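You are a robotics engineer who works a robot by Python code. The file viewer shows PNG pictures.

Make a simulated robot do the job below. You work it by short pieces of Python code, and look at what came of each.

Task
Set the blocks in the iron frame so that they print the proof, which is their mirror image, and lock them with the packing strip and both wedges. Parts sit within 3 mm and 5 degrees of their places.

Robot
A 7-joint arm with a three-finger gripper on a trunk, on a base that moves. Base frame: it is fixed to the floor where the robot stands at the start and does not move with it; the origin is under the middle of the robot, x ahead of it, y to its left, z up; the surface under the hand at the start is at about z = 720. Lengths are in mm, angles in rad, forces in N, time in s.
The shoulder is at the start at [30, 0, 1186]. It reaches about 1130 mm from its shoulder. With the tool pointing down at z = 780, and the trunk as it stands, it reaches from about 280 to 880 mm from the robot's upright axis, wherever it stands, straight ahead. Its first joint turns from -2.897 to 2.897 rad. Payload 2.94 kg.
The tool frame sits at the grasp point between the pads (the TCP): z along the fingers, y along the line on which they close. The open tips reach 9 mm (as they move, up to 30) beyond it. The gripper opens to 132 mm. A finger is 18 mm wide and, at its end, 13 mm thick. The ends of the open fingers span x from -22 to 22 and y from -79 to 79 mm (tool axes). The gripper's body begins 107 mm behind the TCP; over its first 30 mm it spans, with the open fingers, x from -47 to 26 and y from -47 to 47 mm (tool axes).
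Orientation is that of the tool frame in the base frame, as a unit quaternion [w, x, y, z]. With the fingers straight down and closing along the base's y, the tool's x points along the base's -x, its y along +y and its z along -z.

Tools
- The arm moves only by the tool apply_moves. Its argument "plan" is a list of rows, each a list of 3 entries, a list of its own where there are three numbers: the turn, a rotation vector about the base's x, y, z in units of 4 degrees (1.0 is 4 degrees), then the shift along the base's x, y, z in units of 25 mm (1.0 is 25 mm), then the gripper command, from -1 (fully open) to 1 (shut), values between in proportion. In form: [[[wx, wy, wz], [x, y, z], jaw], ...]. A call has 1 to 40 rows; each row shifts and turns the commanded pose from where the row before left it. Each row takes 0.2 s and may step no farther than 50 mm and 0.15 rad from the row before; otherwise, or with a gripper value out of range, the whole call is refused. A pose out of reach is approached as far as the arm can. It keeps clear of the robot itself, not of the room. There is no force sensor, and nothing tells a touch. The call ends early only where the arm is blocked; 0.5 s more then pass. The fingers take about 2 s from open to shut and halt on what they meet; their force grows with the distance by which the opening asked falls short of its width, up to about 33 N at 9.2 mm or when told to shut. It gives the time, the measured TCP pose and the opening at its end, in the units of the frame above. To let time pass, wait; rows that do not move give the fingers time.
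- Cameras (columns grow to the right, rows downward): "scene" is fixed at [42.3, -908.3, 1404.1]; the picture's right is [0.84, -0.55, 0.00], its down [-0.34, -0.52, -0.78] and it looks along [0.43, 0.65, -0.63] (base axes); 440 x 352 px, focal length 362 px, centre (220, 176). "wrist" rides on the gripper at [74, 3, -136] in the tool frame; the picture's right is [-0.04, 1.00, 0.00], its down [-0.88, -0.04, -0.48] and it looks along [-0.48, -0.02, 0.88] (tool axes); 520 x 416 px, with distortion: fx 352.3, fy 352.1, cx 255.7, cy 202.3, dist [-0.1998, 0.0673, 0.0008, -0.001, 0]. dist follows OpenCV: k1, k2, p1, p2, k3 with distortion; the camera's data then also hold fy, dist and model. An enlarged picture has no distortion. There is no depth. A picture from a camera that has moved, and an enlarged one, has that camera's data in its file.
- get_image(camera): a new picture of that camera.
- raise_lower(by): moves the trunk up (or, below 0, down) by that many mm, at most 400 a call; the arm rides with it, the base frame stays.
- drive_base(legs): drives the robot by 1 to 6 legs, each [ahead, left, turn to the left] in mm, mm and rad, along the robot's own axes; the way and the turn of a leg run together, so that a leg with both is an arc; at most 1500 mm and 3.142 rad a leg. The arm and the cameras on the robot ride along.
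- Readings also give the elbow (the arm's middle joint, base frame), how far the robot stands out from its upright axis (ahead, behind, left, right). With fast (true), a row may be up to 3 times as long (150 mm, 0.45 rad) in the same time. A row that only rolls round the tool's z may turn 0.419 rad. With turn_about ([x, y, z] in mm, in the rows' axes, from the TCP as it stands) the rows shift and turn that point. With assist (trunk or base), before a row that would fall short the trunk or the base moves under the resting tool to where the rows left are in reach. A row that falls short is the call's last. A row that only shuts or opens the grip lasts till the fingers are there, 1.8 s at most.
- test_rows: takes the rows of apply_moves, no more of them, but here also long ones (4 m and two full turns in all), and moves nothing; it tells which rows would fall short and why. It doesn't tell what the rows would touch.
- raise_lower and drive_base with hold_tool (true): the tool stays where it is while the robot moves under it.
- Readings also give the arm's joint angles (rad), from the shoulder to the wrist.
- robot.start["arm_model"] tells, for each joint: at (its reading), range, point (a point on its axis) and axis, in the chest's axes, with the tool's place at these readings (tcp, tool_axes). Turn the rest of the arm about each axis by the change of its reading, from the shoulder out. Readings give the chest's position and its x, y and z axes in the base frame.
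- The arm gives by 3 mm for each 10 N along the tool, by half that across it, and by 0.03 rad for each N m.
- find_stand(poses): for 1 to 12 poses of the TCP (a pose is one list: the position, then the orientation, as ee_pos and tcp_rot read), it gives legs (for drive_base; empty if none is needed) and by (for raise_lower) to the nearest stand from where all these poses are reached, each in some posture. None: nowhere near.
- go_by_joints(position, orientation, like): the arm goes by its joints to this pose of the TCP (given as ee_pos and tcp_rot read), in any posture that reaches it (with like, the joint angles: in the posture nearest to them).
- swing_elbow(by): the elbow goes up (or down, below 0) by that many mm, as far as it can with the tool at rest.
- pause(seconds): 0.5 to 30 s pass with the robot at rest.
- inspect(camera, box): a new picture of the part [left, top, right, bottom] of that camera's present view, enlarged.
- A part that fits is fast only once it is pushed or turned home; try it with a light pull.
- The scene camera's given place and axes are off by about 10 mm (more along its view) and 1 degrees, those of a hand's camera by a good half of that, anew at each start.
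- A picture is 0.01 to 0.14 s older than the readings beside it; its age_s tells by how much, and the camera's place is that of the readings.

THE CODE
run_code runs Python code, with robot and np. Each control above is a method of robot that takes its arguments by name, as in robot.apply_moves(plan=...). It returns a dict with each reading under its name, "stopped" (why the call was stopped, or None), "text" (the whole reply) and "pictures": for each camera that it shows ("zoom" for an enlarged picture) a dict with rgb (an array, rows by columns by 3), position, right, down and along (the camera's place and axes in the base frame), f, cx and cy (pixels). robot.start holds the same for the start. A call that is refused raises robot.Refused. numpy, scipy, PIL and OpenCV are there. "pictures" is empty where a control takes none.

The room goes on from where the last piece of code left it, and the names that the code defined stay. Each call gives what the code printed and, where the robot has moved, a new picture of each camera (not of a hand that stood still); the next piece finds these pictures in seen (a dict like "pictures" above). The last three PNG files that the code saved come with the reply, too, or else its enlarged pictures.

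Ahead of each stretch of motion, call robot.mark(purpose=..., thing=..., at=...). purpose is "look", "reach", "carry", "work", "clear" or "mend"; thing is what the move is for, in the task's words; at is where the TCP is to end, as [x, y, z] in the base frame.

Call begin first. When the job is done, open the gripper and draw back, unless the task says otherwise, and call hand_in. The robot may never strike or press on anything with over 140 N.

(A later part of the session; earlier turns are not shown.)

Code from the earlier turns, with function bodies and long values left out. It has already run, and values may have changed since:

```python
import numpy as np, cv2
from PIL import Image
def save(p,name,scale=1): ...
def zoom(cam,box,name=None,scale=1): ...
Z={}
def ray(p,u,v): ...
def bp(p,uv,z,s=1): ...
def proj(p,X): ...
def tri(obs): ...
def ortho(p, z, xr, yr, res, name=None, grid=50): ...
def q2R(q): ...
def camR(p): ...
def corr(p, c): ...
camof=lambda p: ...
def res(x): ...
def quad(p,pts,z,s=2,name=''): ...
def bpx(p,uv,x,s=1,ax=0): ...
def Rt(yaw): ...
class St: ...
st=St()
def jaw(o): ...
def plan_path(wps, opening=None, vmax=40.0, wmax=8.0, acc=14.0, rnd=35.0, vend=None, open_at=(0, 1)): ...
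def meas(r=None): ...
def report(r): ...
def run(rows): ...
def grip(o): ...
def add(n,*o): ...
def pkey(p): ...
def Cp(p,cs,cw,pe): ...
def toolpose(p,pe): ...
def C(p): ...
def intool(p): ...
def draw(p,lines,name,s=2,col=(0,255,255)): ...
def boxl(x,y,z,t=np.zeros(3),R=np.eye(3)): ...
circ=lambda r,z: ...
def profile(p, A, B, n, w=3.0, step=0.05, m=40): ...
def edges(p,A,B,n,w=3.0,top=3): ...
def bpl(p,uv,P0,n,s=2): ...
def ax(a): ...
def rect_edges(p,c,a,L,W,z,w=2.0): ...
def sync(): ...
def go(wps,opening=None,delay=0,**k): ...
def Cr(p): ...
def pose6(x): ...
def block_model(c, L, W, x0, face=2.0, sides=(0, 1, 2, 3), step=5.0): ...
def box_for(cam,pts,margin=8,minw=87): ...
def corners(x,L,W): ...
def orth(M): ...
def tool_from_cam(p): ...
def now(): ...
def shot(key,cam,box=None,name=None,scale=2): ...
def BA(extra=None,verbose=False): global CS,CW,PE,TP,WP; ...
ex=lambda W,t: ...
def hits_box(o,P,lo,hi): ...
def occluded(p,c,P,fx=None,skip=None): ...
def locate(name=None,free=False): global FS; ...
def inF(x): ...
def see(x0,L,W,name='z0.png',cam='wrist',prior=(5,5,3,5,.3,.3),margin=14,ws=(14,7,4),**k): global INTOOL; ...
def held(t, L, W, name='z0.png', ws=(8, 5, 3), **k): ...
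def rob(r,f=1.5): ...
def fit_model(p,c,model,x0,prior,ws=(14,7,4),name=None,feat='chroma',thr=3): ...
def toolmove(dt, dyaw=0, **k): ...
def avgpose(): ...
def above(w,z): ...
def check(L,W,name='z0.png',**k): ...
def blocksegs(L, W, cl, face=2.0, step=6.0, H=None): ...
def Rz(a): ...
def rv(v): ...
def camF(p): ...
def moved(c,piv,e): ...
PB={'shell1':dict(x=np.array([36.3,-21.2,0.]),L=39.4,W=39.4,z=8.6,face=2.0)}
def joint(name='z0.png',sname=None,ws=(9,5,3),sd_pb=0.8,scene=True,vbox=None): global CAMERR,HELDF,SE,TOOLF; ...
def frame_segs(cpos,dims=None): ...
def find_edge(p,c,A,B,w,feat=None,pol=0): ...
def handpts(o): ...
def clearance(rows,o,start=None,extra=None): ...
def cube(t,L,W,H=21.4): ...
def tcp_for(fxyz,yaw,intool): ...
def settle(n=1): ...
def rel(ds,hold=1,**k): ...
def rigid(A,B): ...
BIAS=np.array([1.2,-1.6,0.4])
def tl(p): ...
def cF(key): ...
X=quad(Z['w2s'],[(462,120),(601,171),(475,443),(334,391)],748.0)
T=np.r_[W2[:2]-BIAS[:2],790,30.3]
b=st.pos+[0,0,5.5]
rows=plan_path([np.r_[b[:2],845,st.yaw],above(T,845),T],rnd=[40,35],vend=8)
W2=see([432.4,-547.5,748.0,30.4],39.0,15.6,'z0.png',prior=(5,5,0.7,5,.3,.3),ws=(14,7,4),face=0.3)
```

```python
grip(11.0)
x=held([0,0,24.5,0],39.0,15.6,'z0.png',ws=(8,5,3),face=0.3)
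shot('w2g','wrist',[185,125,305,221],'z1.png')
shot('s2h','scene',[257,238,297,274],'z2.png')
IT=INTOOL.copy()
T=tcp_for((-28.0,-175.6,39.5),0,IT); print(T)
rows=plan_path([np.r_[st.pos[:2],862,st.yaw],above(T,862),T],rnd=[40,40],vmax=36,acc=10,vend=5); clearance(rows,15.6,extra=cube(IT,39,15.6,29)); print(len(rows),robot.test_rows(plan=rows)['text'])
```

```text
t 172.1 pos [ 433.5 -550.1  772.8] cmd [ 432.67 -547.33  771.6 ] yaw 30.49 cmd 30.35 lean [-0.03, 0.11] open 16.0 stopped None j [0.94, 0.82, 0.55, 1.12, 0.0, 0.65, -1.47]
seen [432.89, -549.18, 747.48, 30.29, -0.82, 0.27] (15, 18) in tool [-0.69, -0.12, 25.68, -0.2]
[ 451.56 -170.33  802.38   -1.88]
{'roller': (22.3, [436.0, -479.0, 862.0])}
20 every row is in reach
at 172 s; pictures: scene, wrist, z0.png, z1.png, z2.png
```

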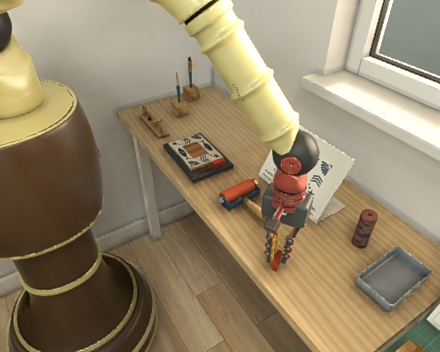

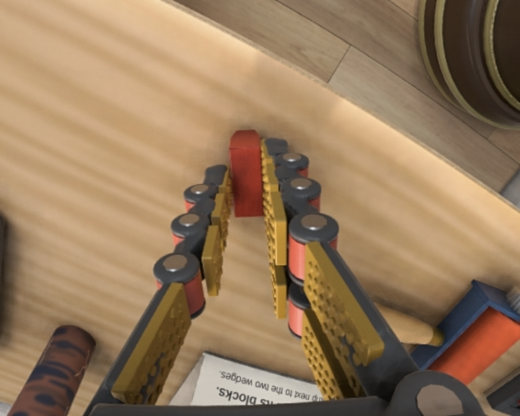

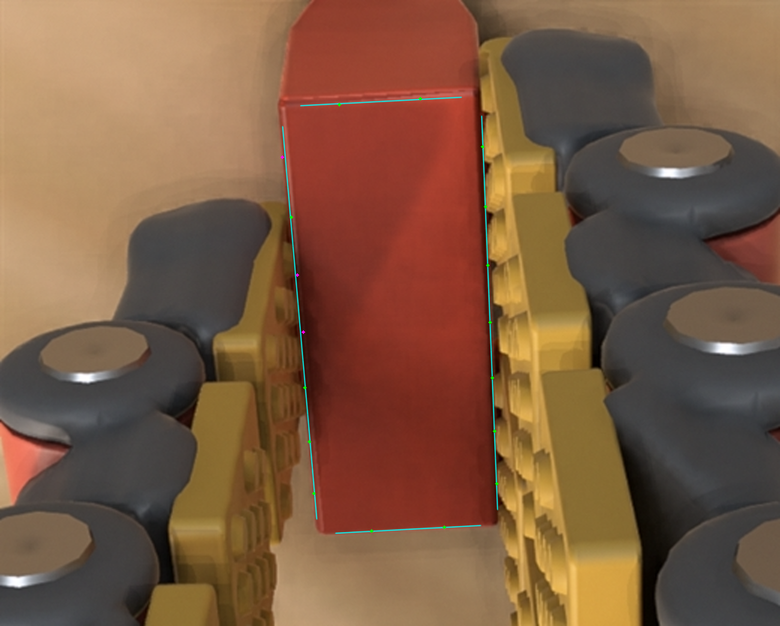

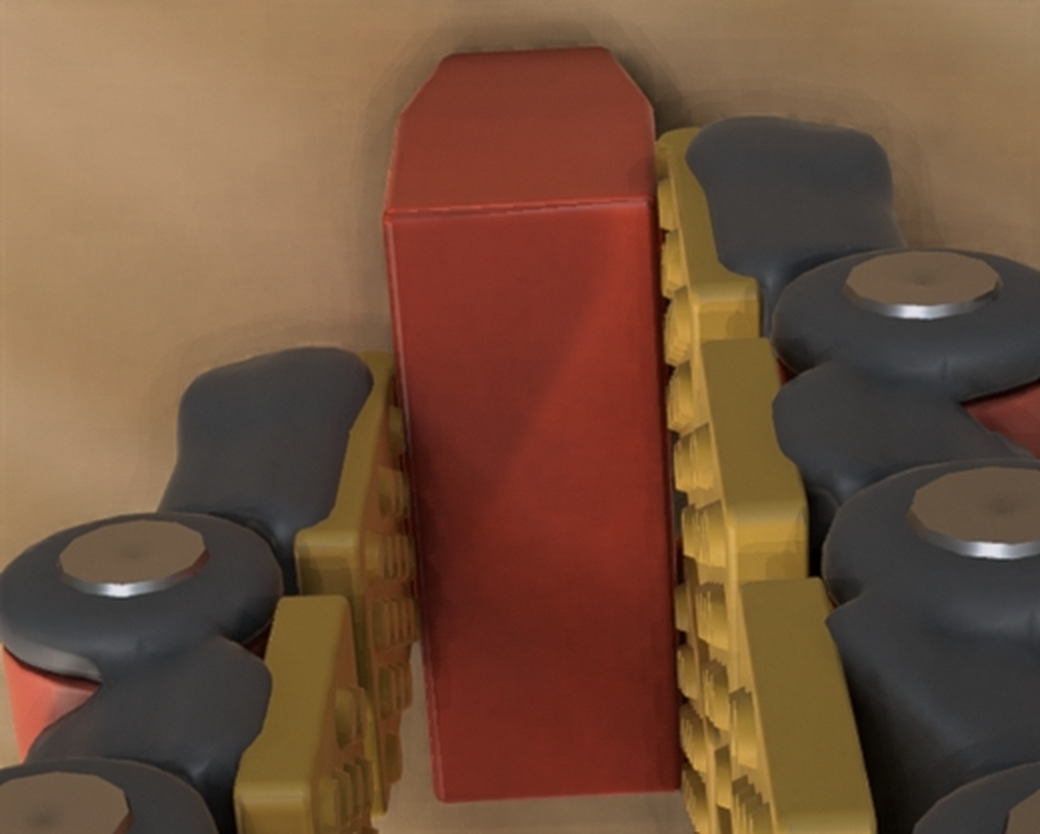

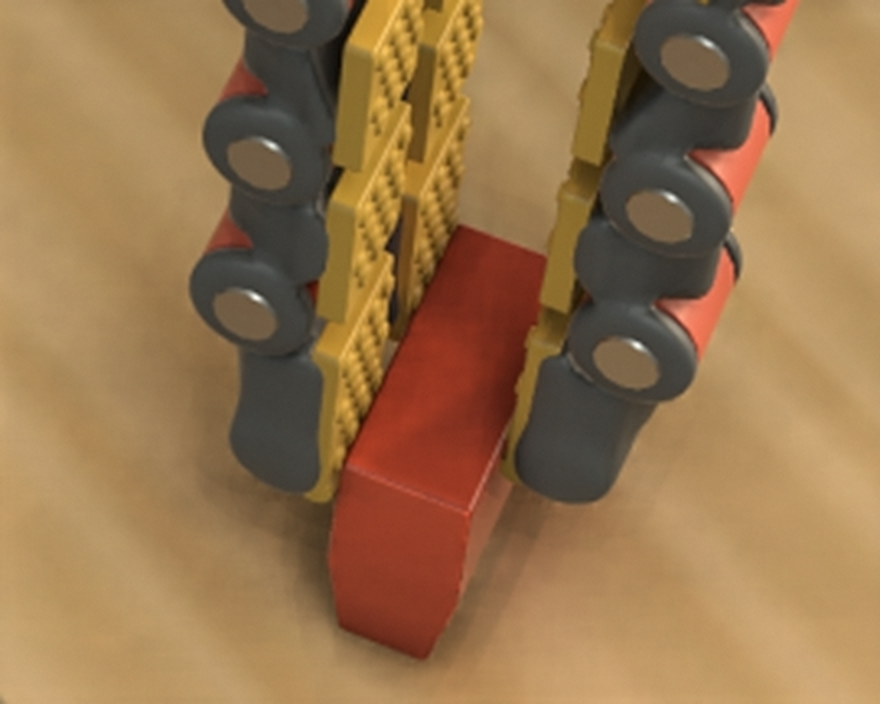

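```python
IT=np.array([-0.5,-0.12,25.2,-0.1])
T=tcp_for((-28.0,-175.8,40.5),0.2,IT); Tf=tcp_for((-28.0,-175.8,15.8),0.2,IT)
robot.mark(purpose='carry',thing='second wedge',at=[float(a) for a in Tf[:3]])
r=go([np.r_[st.pos[:2],862,st.yaw],above(T,862),T],rnd=[40,40],vmax=36,acc=10,vend=4)
HB=dict(t=IT.copy(),L=39.0,W=15.6,face=0.3,H=28.6); SE=np.zeros(6)
x=joint('z0.png','z1.png',ws=(7,4,2.5),sd_pb=.4,vbox=[185,85,305,181],scene=True)
shot('s2p','scene',[194,152,228,179],'z2.png')
```

```text
t 176.7 pos [ 454.4 -171.4  803.9] cmd [ 451.74 -170.54  802.9 ] yaw -1.49 cmd -1.78 lean [0.0, 0.0] open 16.0 stopped None j [0.39, 0.33, 0.82, 1.7, 0.0, 0.29, -0.36]
inliers {'w:chev2': [9, 9], 'w:F': [18, 18], 'w:star2': [12, 12], 'w:blank': [2, 2], 'w:fish1': [12, 12], 'w:shell1': [11, 11], 'w:strip': [7, 9], 'w:H': [14, 16], 'w:wedge1': [8, 16], 'w:shell2': [9, 9], 'w:chev1': [1, 1], 's:chev2': [4, 9], 's:H': [5, 5], 's:shell2': [8, 8], 's:F': [14, 14], 's:star2': [12, 17], 's:blank': [0, 1], 's:strip': [2, 4], 's:fish1': [12, 12], 's:wedge1': [15, 16], 's:fish2': [4, 4], 's:star1': [6, 6]}
cam err [0.96, -0.08, 0.31, -0.07, 0.14, 0.13] scene [0.09, 0.24, -0.63, -0.06, 0.06, 0.05]
tool [-27.16, -174.95, 65.86, 0.34] lean [-0.16, -0.12] cmd [-29.75, -174.12, 65.3]
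   shell1 [36.54, -19.46, -0.19, 8.6] sd [0.18, 0.16]
   chev2 [0.19, -19.29, 0.12, 8.6] sd [0.15, 0.17]
   star2 [-36.33, -19.01, -0.13, 8.63] sd [0.14, 0.21]
   fish2 [42.89, -79.4, 0.5, 8.64] sd [0.28, 0.4]
   blank [0.76, -78.81, -0.12, 7.85] sd [0.4, 0.24]
   fish1 [-41.5, -79.37, -0.07, 8.57] sd [0.12, 0.4]
   star1 [37.12, -139.35, -0.2, 8.6] sd [0.17, 0.4]
   chev1 [0.79, -138.98, 0.17, 8.57] sd [0.25, 0.4]
   shell2 [-35.93, -138.18, -0.28, 8.6] sd [0.13, 0.13]
   strip [-0.76, -164.14, -1.0, 8.37] sd [0.19, 0.1]
   wedge1 [27.81, -176.29, -0.18, 16.01] sd [0.19, 0.1]
HELD [-26.92, -175.11, 41.11, 0.35] tilt [0.11, -0.09] in tool [-0.31, -0.11, 24.75, 0.01]
at 177 s; pictures: scene, wrist, z0.png, z1.png, z2.png
```

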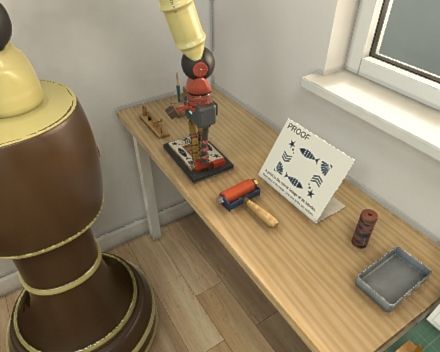

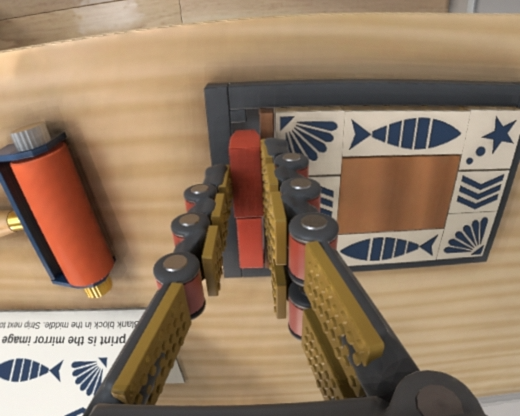

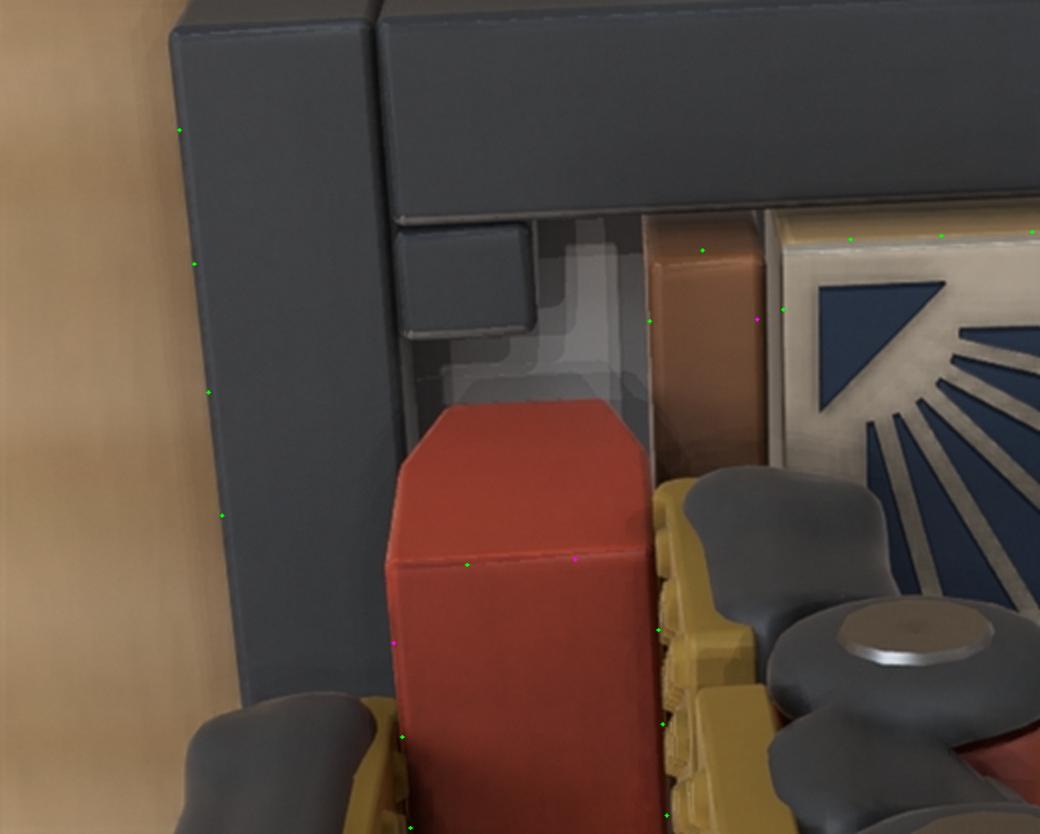

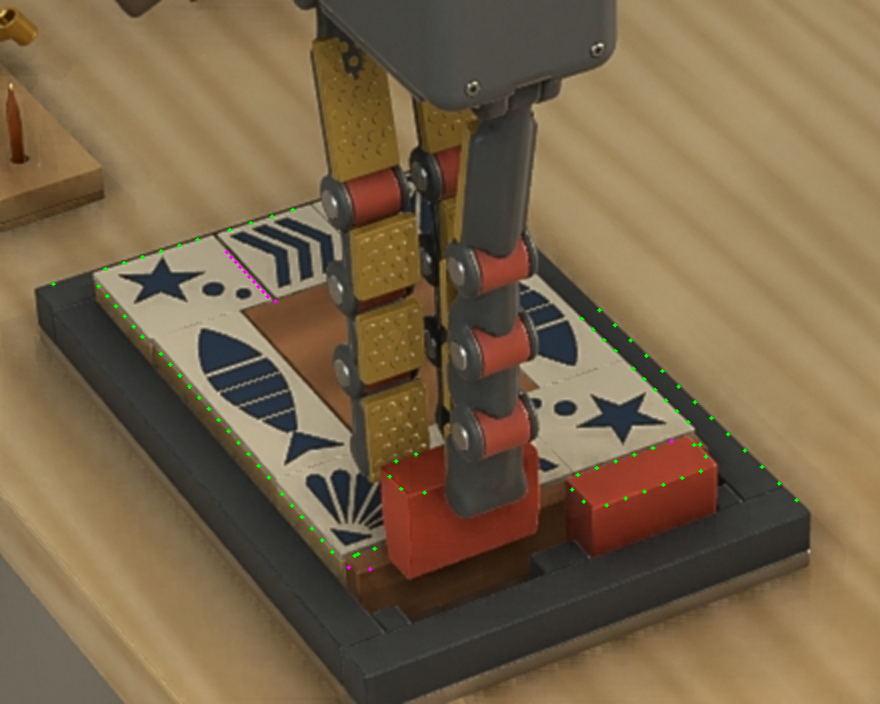

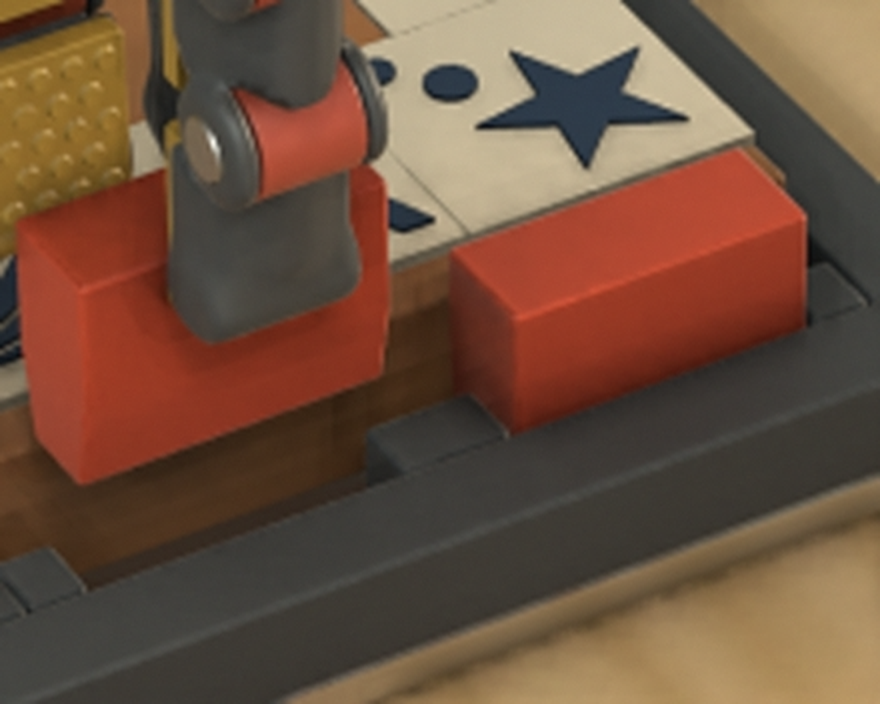

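```python
PB['strip']['x']=np.array([-0.6,-163.5,-0.05])
rel([(-0.4,-0.3,-3.0,-0.2),(-0.4,-0.3,-11.0,-0.2)],vmax=4,acc=3,rnd=2)
x=joint('z0.png','z1.png',ws=(5,3.5,2.5),sd_pb=.4,vbox=[185,85,305,181],scene=True)
shot('s2p','scene',[190,155,220,179],'z1.png')
```

```text
t 178.1 pos [ 451.9 -172.8  793.4] cmd [ 451.33 -170.83  791.9 ] yaw -1.95 cmd -1.98 lean [-0.11, 0.0] open 16.0 stopped None j [0.39, 0.35, 0.83, 1.69, 0.0, 0.28, -0.35]
inliers {'w:chev2': [1, 1], 'w:F': [14, 14], 'w:shell1': [12, 12], 'w:H': [14, 16], 'w:wedge1': [8, 10], 'w:star2': [4, 4], 'w:fish1': [12, 12], 'w:shell2': [6, 6], 'w:blank': [1, 1], 'w:strip': [1, 1], 's:chev2': [3, 3], 's:H': [5, 5], 's:shell2': [7, 7], 's:F': [14, 14], 's:star2': [12, 12], 's:strip': [4, 4], 's:fish1': [12, 12], 's:wedge1': [14, 16], 's:fish2': [3, 3], 's:star1': [6, 6]}
cam err [0.31, 1.57, 0.92, -0.04, 0.07, 0.13] scene [-0.03, -0.06, -0.4, -0.02, 0.04, 0.03]
tool [-28.75, -175.14, 54.78, -0.13] lean [-0.15, -0.05] cmd [-30.15, -174.42, 54.3]
   shell1 [36.54, -19.43, -0.13, 8.6] sd [0.18, 0.17]
   chev2 [0.19, -19.27, -0.13, 8.62] sd [0.4, 0.23]
   star2 [-36.45, -18.88, -0.17, 8.59] sd [0.15, 0.22]
   fish2 [42.97, -79.4, 0.55, 8.61] sd [0.3, 0.4]
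   blank [0.76, -78.94, 0.02, 7.79] sd [0.4, 0.24]
   fish1 [-41.57, -79.37, -0.1, 8.6] sd [0.13, 0.4]
   star1 [37.14, -139.35, -0.25, 8.6] sd [0.17, 0.4]
   chev1 [0.79, -138.98, 0.17, 8.6] sd [0.4, 0.4]
   shell2 [-35.98, -138.18, -0.18, 8.6] sd [0.14, 0.31]
   strip [-0.23, -163.56, 0.16, 8.4] sd [0.17, 0.36]
   wedge1 [27.77, -176.43, 0.2, 16.08] sd [0.2, 0.1]
HELD [-28.7, -175.29, 29.81, -0.12] tilt [0.84, -0.06] in tool [-0.12, -0.12, 24.97, 0.02]
at 178 s; pictures: scene, wrist, z0.png, z1.png
```

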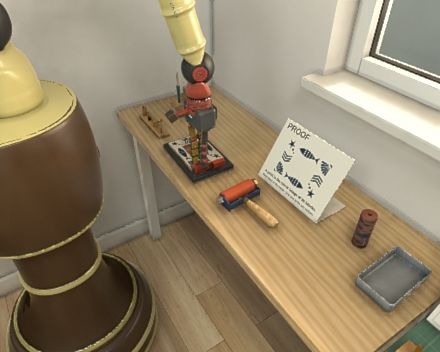

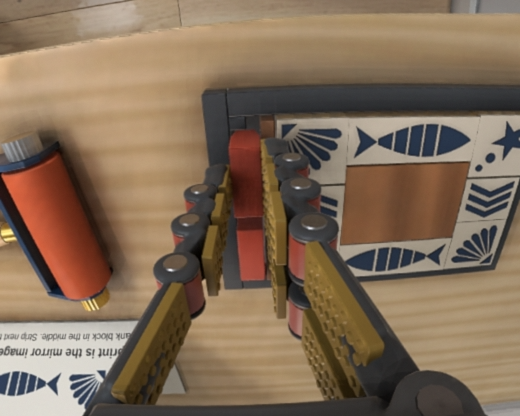

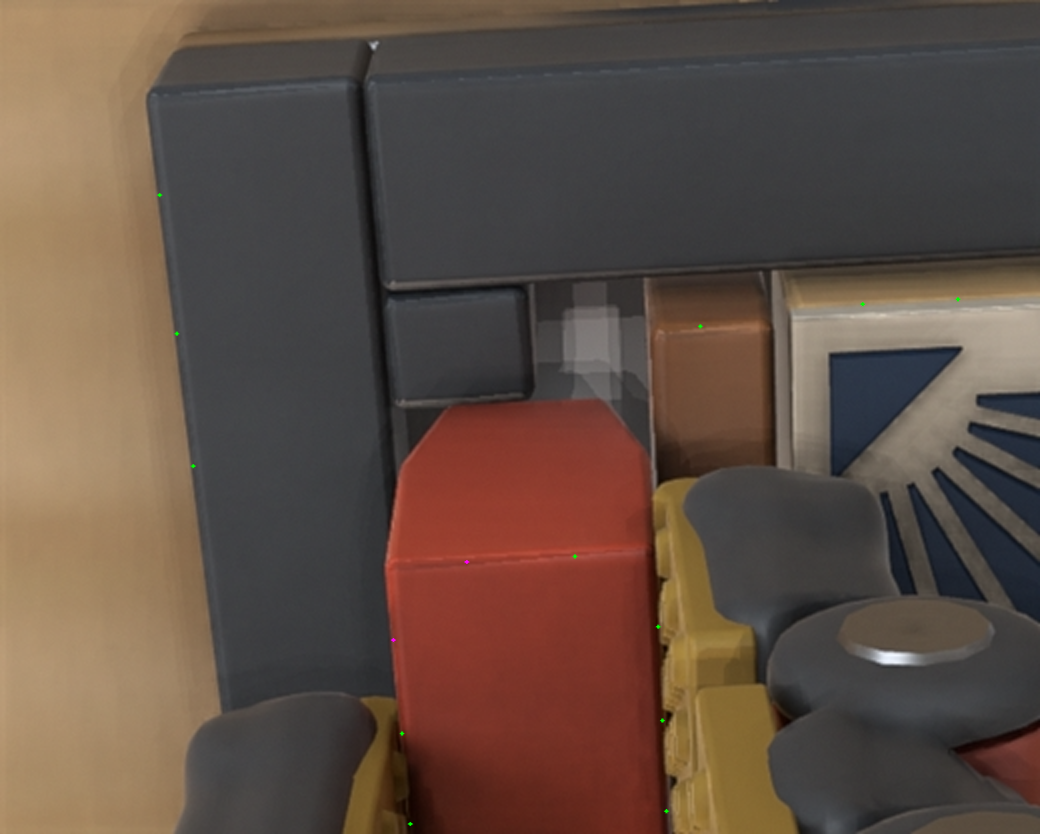

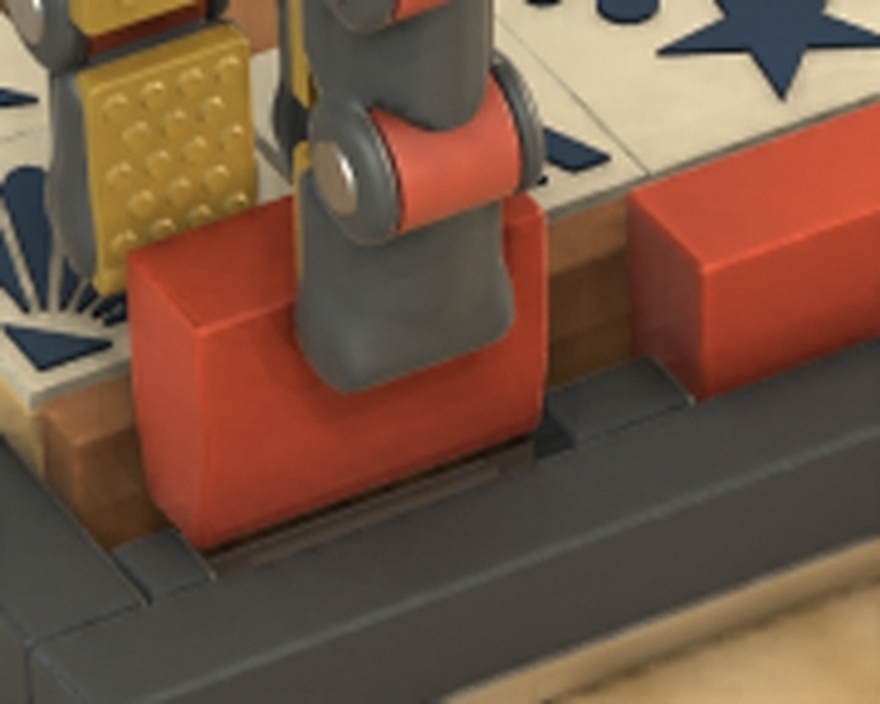

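```python
cw=cF('vwrist'); cs=cF('s2p'); zf=HELDF[2]-28.8
print('zf',zf)
print('lug far edge',bp(cw,[(398,409),(533,400)],-0.1,2)); print('foot near edge',bp(cw,[(450,406),(604,399)],zf,2))
print('tri foot',tri([(cw,(450,406),2),(cs,(200,551),2)]), 'tri lug',tri([(cw,(533,400),2),(cs,(178,528),2)]))
print('scene foot',bp(cs,[(200,551),(536,430)],zf,2))
print('scene lugs',bp(cs,[(178,528),(216,577),(575,445),(546,404),(694,402)],-0.1,2))
```

```text
zf 1.0112479001244878
lug far edge [[ -48.52 -183.95   -0.1 ]
 [ -48.64 -174.88   -0.1 ]]
foot near edge [[ -48.87 -180.39    1.01]
 [ -48.78 -170.12    1.01]]
tri foot (array([ -48.49, -180.47,    0.7 ]), [0.27, 0.27]) tri lug (array([ -48.2 , -174.96,   -0.29]), [0.37, 0.37])
scene foot [[ -48.37 -180.78    1.01]
 [  -9.61 -181.19    1.01]]
scene lugs [[ -47.9  -175.13   -0.1 ]
 [ -48.35 -184.05   -0.1 ]
 [  -6.74 -184.16   -0.1 ]
 [  -5.92 -176.73   -0.1 ]
 [   7.27 -184.31   -0.1 ]]
at 178 s; pictures: none, as the robot has not moved
```

```python
rel([(1.3,-0.4,0.0),(1.3,-0.4,-4.5)],vmax=2.0,acc=3,rnd=0.4)
x=joint('z0.png','z1.png',ws=(5,3.5,2.5),sd_pb=.4,vbox=[185,85,305,181],scene=True)
shot('s2p','scene',[190,155,220,179],'z1.png')
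```

```text
t 179.4 pos [ 453.5 -173.   788.3] cmd [ 452.62 -171.27  787.4 ] yaw -1.95 cmd -1.98 lean [-0.11, 0.0] open 16.0 stopped None j [0.39, 0.36, 0.83, 1.68, 0.0, 0.27, -0.36]
inliers {'w:F': [13, 13], 'w:shell1': [12, 12], 'w:H': [14, 16], 'w:wedge1': [8, 10], 'w:star2': [4, 4], 'w:fish1': [12, 12], 'w:shell2': [7, 7], 'w:blank': [1, 1], 'w:strip': [1, 1], 's:chev2': [2, 2], 's:H': [5, 5], 's:shell2': [8, 8], 's:F': [14, 14], 's:star2': [12, 12], 's:strip': [4, 4], 's:fish1': [12, 12], 's:wedge1': [14, 16], 's:fish2': [3, 3], 's:star1': [6, 6]}
cam err [0.25, 0.12, 1.14, -0.01, 0.02, -0.0] scene [-0.13, -0.31, -0.25, 0.02, 0.03, 0.06]
tool [-27.67, -176.62, 51.12, -0.12] lean [-0.09, -0.04] cmd [-28.85, -174.82, 49.8]
   shell1 [36.53, -19.43, -0.09, 8.6] sd [0.18, 0.17]
   chev2 [0.19, -19.16, -0.18, 8.62] sd [0.4, 0.31]
   star2 [-36.49, -18.88, -0.22, 8.59] sd [0.15, 0.22]
   fish2 [43.0, -79.39, 0.52, 8.6] sd [0.3, 0.4]
   blank [0.76, -78.96, 0.05, 7.8] sd [0.4, 0.24]
   fish1 [-41.59, -79.37, -0.09, 8.6] sd [0.13, 0.4]
   star1 [37.15, -139.35, -0.27, 8.6] sd [0.17, 0.4]
   chev1 [0.79, -138.98, 0.17, 8.6] sd [0.4, 0.4]
   shell2 [-35.99, -138.29, -0.21, 8.59] sd [0.14, 0.17]
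   strip [-0.17, -163.59, 0.28, 8.38] sd [0.17, 0.36]
   wedge1 [27.8, -176.51, 0.09, 16.01] sd [0.19, 0.1]
HELD [-27.53, -176.77, 26.29, -0.08] tilt [1.24, -0.15] in tool [-0.17, -0.13, 24.83, 0.05]
at 179 s; pictures: scene, wrist, z0.png, z1.png
```

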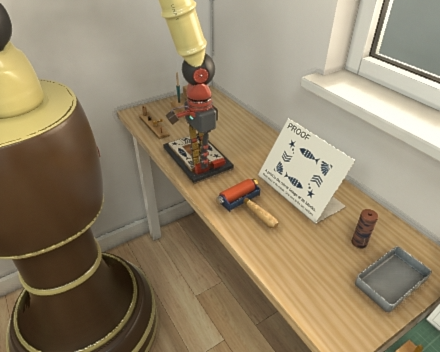

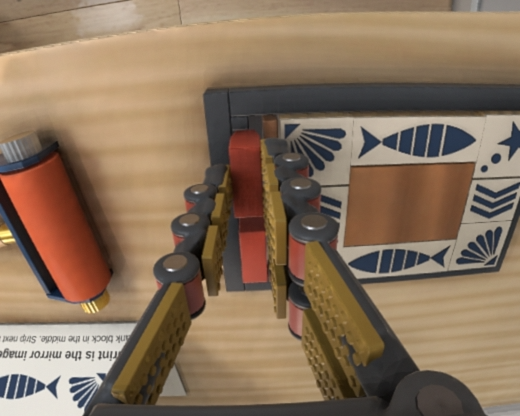

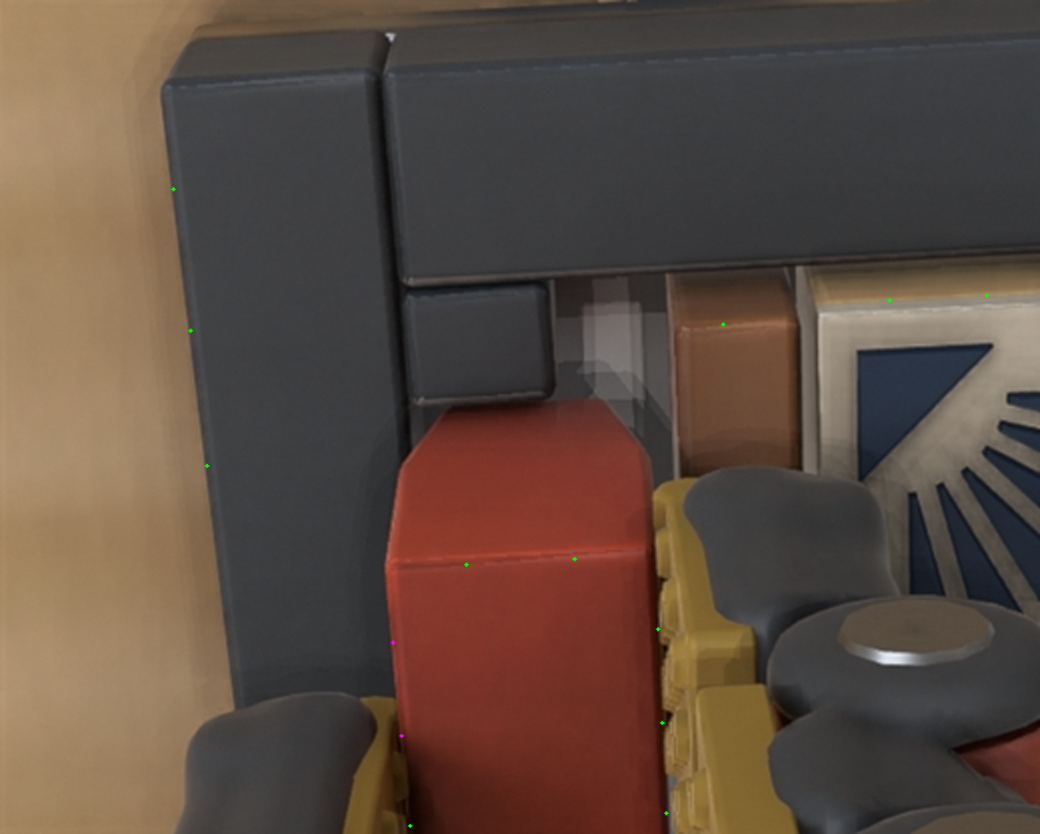

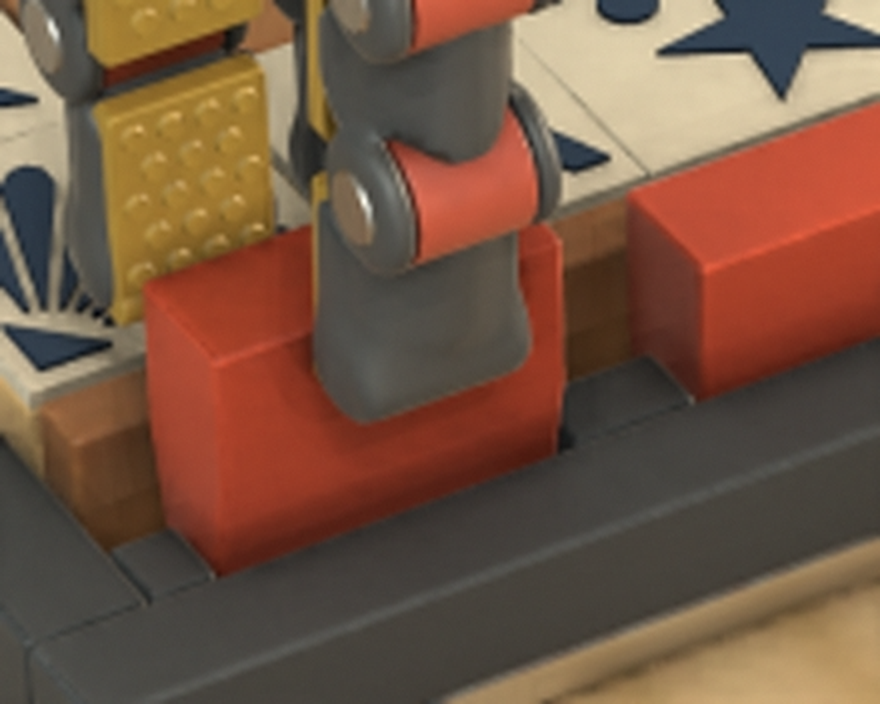

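```python
rel([(0,0.7,-3.5),(0,0.7,-14.3)],vmax=3,acc=3,vend=1.5,rnd=1.5)
x=joint('z0.png','z1.png',ws=(5,3.5,2.5),sd_pb=.4,vbox=[185,85,305,181],scene=True)
shot('s2p','scene',[190,150,232,183],'z1.png')
```

```text
t 181.0 pos [ 453.  -173.7  779.6] cmd [ 452.64 -170.57  773.1 ] yaw -1.95 cmd -1.98 lean [-0.12, -0.11] open 16.0 stopped None j [0.39, 0.38, 0.84, 1.66, -0.0, 0.26, -0.35]
inliers {'w:F': [10, 10], 'w:shell1': [9, 9], 'w:H': [15, 16], 'w:wedge1': [8, 10], 'w:star2': [2, 2], 'w:fish1': [12, 12], 'w:shell2': [7, 7], 'w:blank': [1, 1], 'w:strip': [1, 1], 's:chev2': [2, 2], 's:H': [5, 5], 's:shell2': [6, 6], 's:F': [14, 14], 's:star2': [12, 12], 's:strip': [2, 2], 's:fish1': [12, 12], 's:wedge1': [14, 16], 's:fish2': [3, 3], 's:star1': [6, 6]}
cam err [0.31, 0.21, 0.56, -0.01, 0.08, 0.1] scene [-0.27, -0.46, -0.05, 0.04, 0.03, 0.07]
tool [-27.75, -175.93, 40.64, -0.16] lean [-0.07, -0.13] cmd [-28.85, -174.12, 35.5]
   shell1 [36.52, -19.44, -0.06, 8.6] sd [0.18, 0.22]
   chev2 [0.19, -19.03, -0.25, 8.63] sd [0.4, 0.31]
   star2 [-36.49, -18.72, -0.19, 8.6] sd [0.17, 0.23]
   fish2 [43.02, -79.39, 0.48, 8.6] sd [0.3, 0.4]
   blank [0.76, -78.92, -0.0, 7.8] sd [0.4, 0.24]
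   fish1 [-41.63, -79.37, -0.13, 8.61] sd [0.13, 0.4]
   star1 [37.15, -139.35, -0.29, 8.6] sd [0.17, 0.4]
   chev1 [0.79, -138.98, 0.17, 8.6] sd [0.4, 0.4]
   shell2 [-36.04, -138.24, -0.24, 8.6] sd [0.14, 0.17]
   strip [-0.24, -163.6, 0.28, 8.39] sd [0.16, 0.4]
   wedge1 [27.85, -176.53, 0.05, 16.05] sd [0.21, 0.1]
HELD [-27.49, -176.15, 15.62, -0.12] tilt [1.03, -0.12] in tool [-0.3, -0.16, 25.02, 0.04]
at 181 s; pictures: scene, wrist, z0.png, z1.png
```

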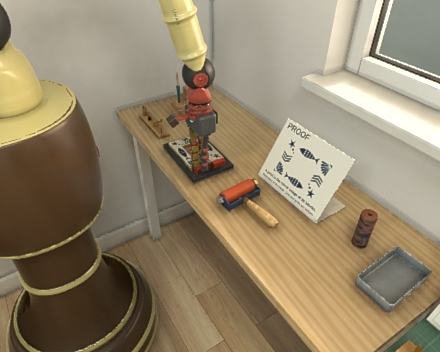

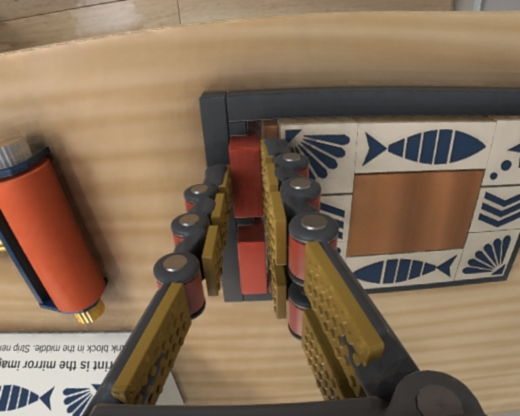

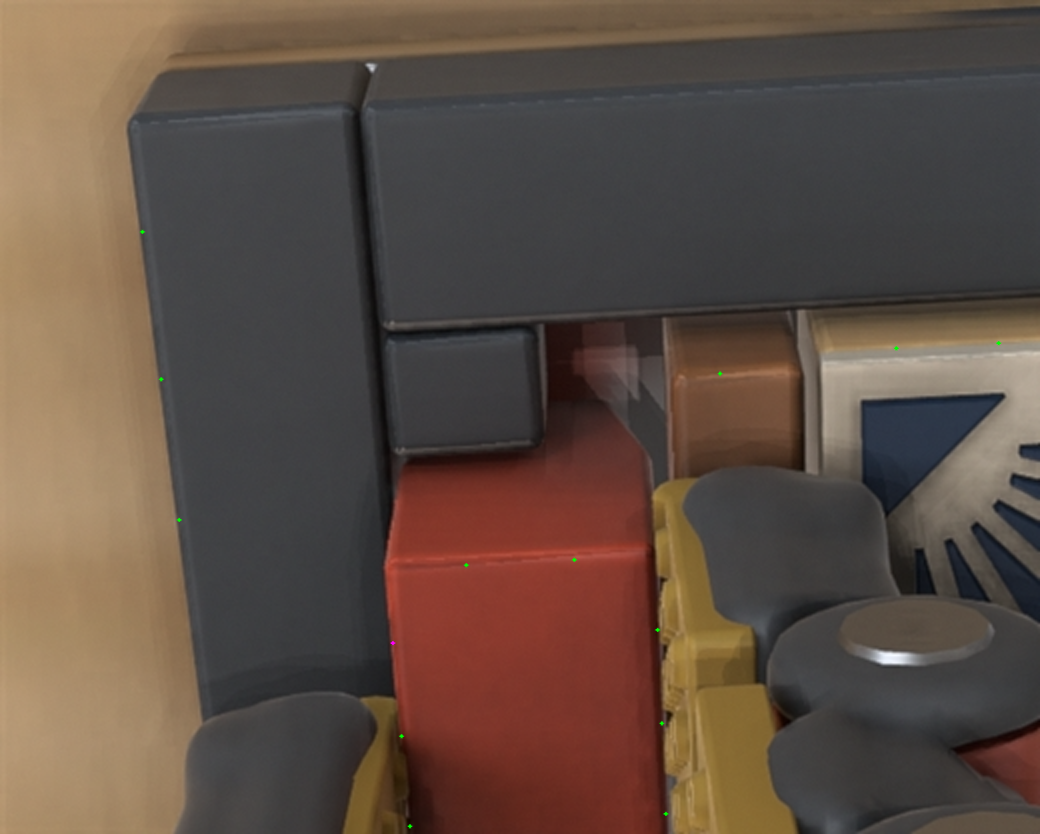

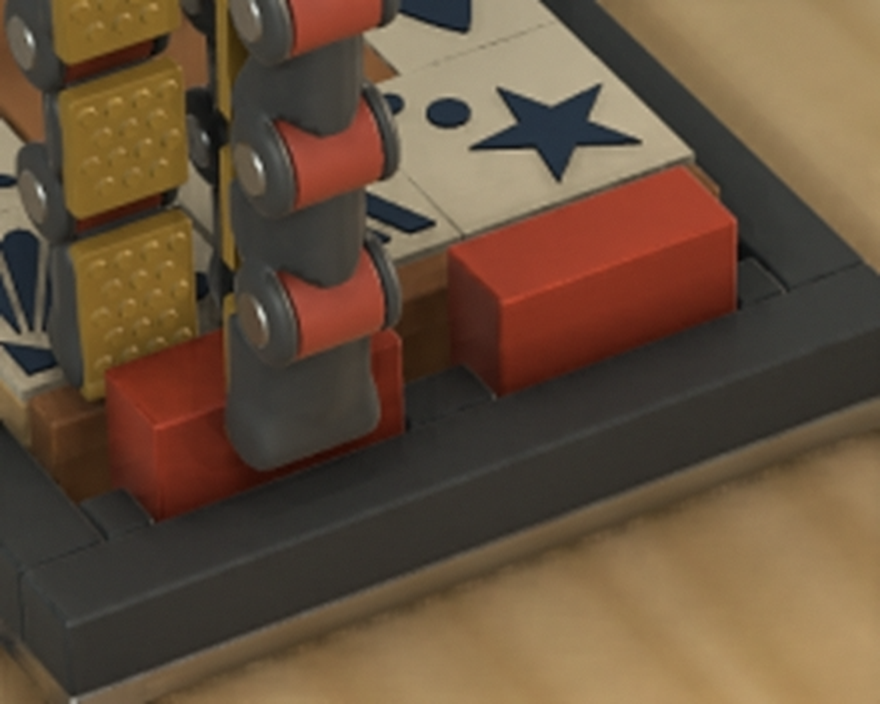

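```python
PB['wedge2']=dict(x=np.array([-27.6,-176.1,-0.1]),L=39.0,W=15.6,z=15.8,face=0.3,H=28.6,sdz=0.4); HB=None
robot.mark(purpose='clear',thing='second wedge',at=[462.0,-105.0,885.0])
run(plan_path([np.r_[st.pos+[0,0,5.3],st.yaw]],vmax=4,acc=5)+[[[0,0,0],[0,0,0],jaw(20)]])
assert st.last['opening']>17.5
r=go([np.r_[st.pos[:2],830,st.yaw],[462,-105,885,st.yaw]],opening=132,delay=3,rnd=[25],vmax=24,acc=8,vend=5)
print(st.last['opening'])
```

```text
t 182.4 pos [ 453.2 -173.   779.4] cmd [ 452.64 -170.57  778.4 ] yaw -1.95 cmd -1.98 lean [-0.12, -0.11] open 20.6 stopped None j [0.39, 0.37, 0.84, 1.67, -0.0, 0.26, -0.35]
t 185.5 pos [ 462.1 -107.4  887. ] cmd [ 462. -105.  885.] yaw -2.06 cmd -1.98 lean [-0.23, -0.11] open 131.2 stopped None j [0.24, 0.15, 0.75, 1.81, -0.0, 0.42, -0.2]
131.2
at 186 s; pictures: scene, wrist
```

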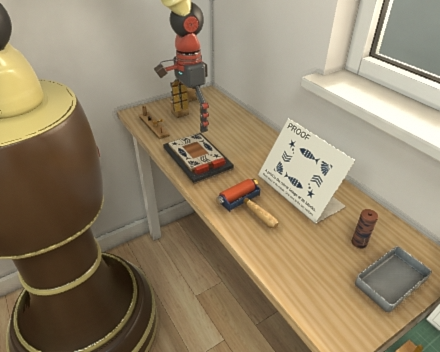

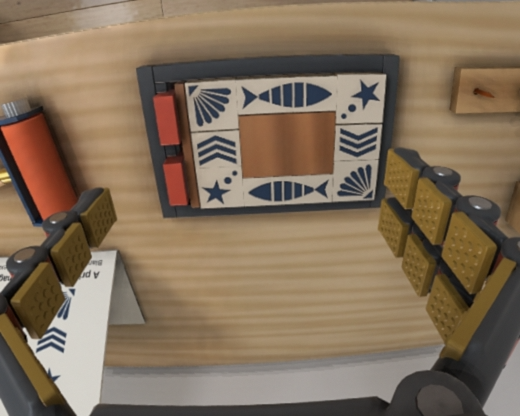

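```python
SE=np.zeros(6)
x=joint('z0.png','z1.png',ws=(6,4,2.5),sd_pb=.6,vbox=[125,30,415,240],scene=True)
pw=shot('fin','wrist',[125,30,415,240]); cw=cF('fin')
# top view of the forme: up = +x (away from the robot), left = +y
s=4; ys=np.arange(20,-205,-1/s); xs=np.arange(75,-75,-1/s)
G=np.stack([np.repeat(xs,len(ys)),np.tile(ys,len(xs)),np.full(len(xs)*len(ys),8.8)],1)
uv=proj(cw,G).reshape(len(xs),len(ys),2).astype(np.float32)
top=cv2.remap(np.ascontiguousarray(pw['rgb'].astype(np.uint8)),uv[...,0]-.5,uv[...,1]-.5,cv2.INTER_CUBIC)
pc=shot('card','scene',[250,112,365,228])
c=Cr(pc); A=np.array([594.9,-264.1,722.6]); B=np.array([688.8,-264.1,888.4]); e=(B-A)/np.linalg.norm(B-A); Lc=np.linalg.norm(B-A)
vs=np.arange(Lc,0,-1/s); us=np.arange(0,225,1/s)
G=A+np.repeat(vs,len(us))[:,None]*e+np.tile(us,len(vs))[:,None]*np.array([0,-1,0])
uv=proj(c,G).reshape(len(vs),len(us),2).astype(np.float32)
card=cv2.remap(np.ascontiguousarray(pc['rgb'].astype(np.uint8)),uv[...,0]-.5,uv[...,1]-.5,cv2.INTER_CUBIC)
w=min(top.shape[1],card.shape[1])
Image.fromarray(np.vstack([card[:,:w],top[:,::-1][:,:w]])).save('z2.png')
```

```text
inliers {'w:F': [42, 42], 'w:shell2': [13, 13], 'w:wedge2': [8, 16], 'w:strip': [21, 25], 'w:fish1': [15, 16], 'w:wedge1': [6, 16], 'w:blank': [2, 2], 'w:fish2': [12, 12], 'w:star1': [6, 6], 'w:chev1': [1, 1], 'w:star2': [13, 17], 'w:shell1': [4, 4], 's:chev2': [4, 4], 's:shell2': [9, 14], 's:F': [16, 17], 's:shell1': [6, 6], 's:star2': [7, 12], 's:wedge2': [14, 16], 's:strip': [7, 11], 's:fish1': [12, 13], 's:wedge1': [12, 16], 's:blank': [0, 1], 's:fish2': [2, 9], 's:star1': [0, 6], 's:chev1': [0, 1]}
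cam err [-0.09, -0.96, -0.42, -0.0, 0.08, 0.04] scene [0.27, -0.15, -0.95, 0.06, 0.07, 0.12]
tool [-20.17, -110.39, 147.88, -0.22] lean [-0.22, -0.12] cmd [-21.53, -108.29, 147.4]
   shell1 [36.49, -19.78, -0.06, 8.57] sd [0.18, 0.33]
   chev2 [0.19, -19.62, -0.23, 8.55] sd [0.6, 0.33]
   star2 [-37.76, -19.62, -0.13, 8.57] sd [0.17, 0.13]
   fish2 [42.64, -79.39, 0.06, 8.64] sd [0.13, 0.6]
   blank [0.76, -79.51, -0.04, 7.83] sd [0.6, 0.17]
   fish1 [-41.46, -78.73, -0.13, 8.53] sd [0.13, 0.16]
   star1 [36.57, -139.35, -0.21, 8.61] sd [0.15, 0.6]
   chev1 [0.27, -138.98, -0.07, 8.6] sd [0.32, 0.6]
   shell2 [-35.96, -139.12, -0.21, 8.76] sd [0.13, 0.12]
   strip [-0.84, -163.11, -0.39, 8.39] sd [0.17, 0.09]
   wedge1 [28.12, -176.68, -0.17, 15.69] sd [0.21, 0.11]
   wedge2 [-28.16, -175.47, -0.23, 15.53] sd [0.17, 0.11]
at 186 s; pictures: z0.png, z1.png, z2.png
```

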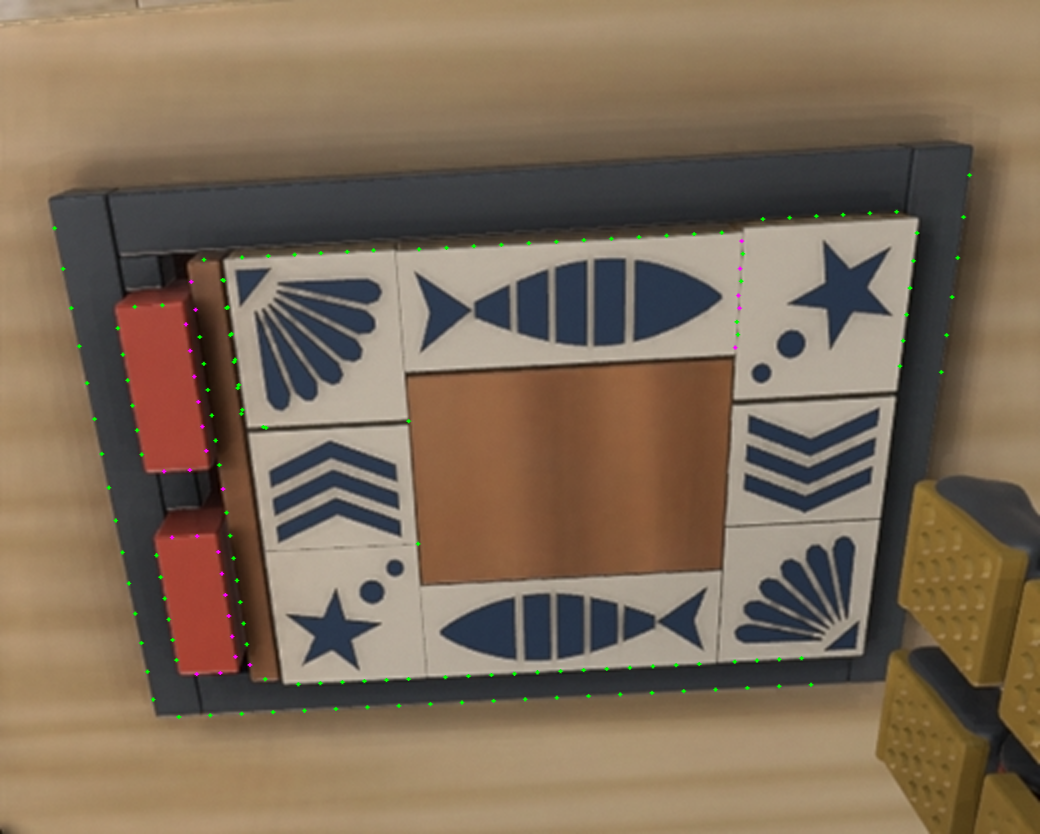

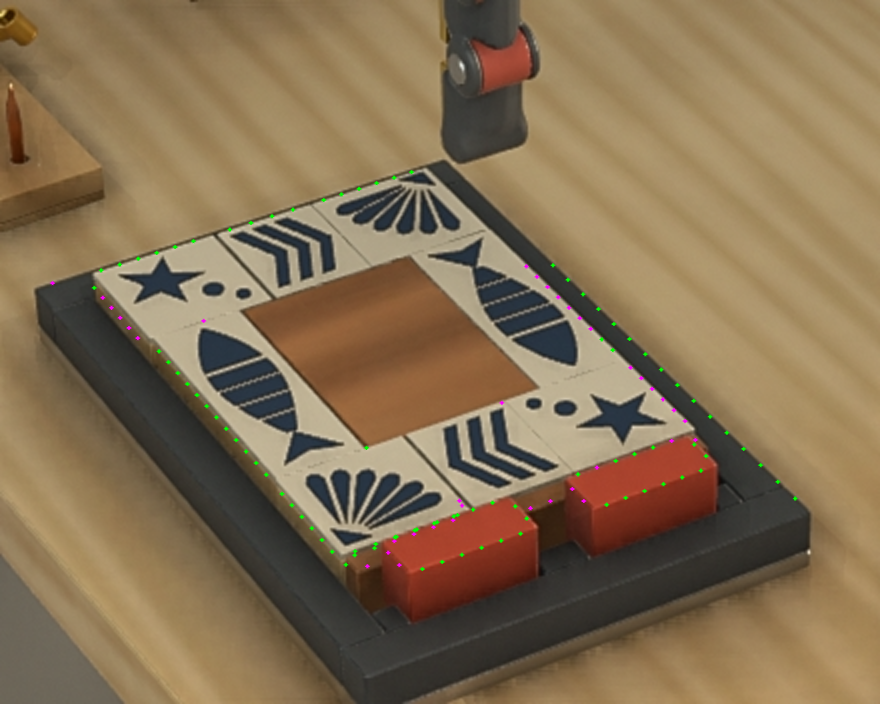

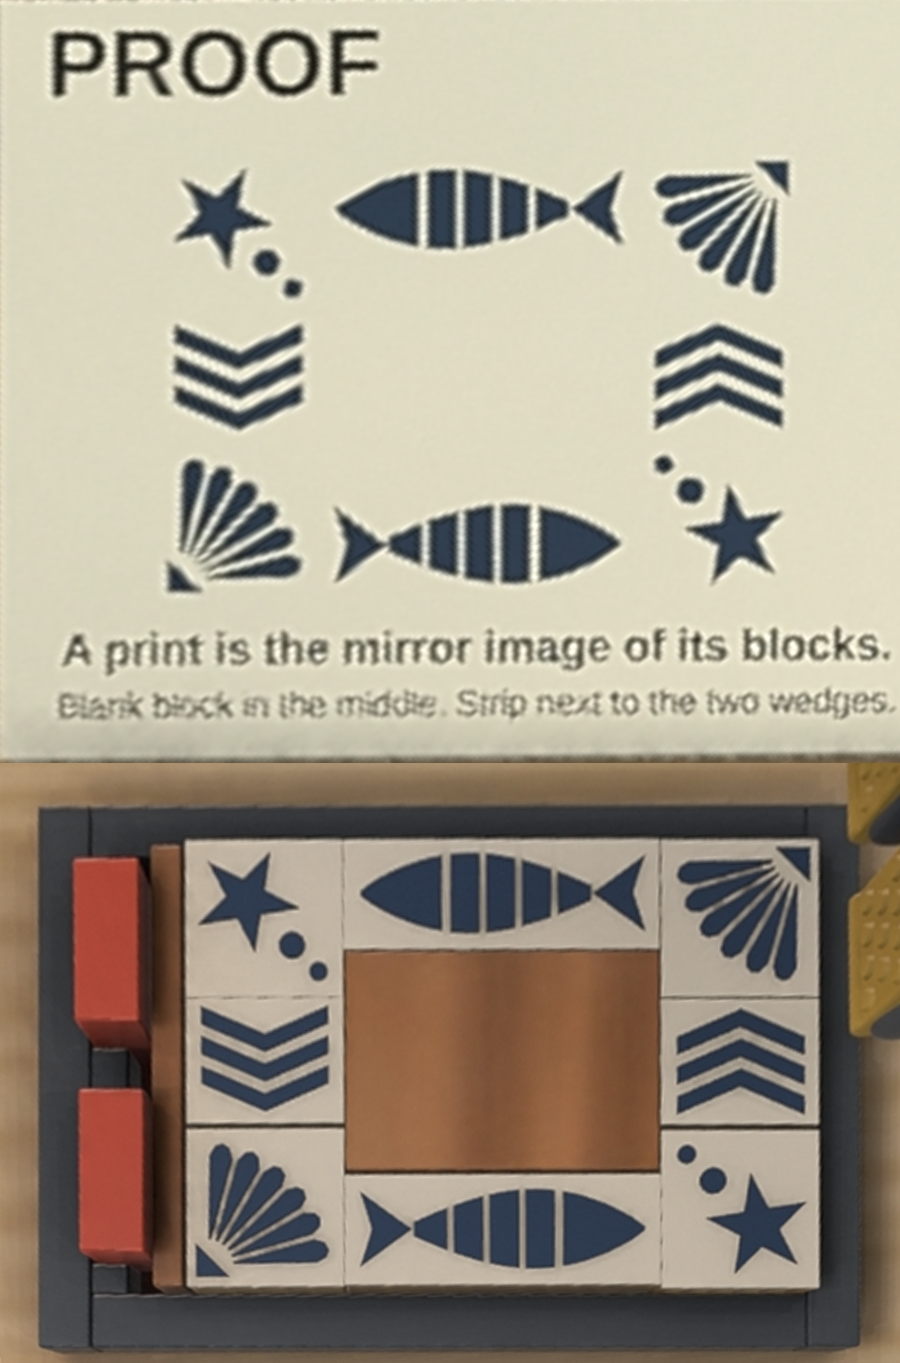

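Request:
hand_in()

```text
Handed in.
```

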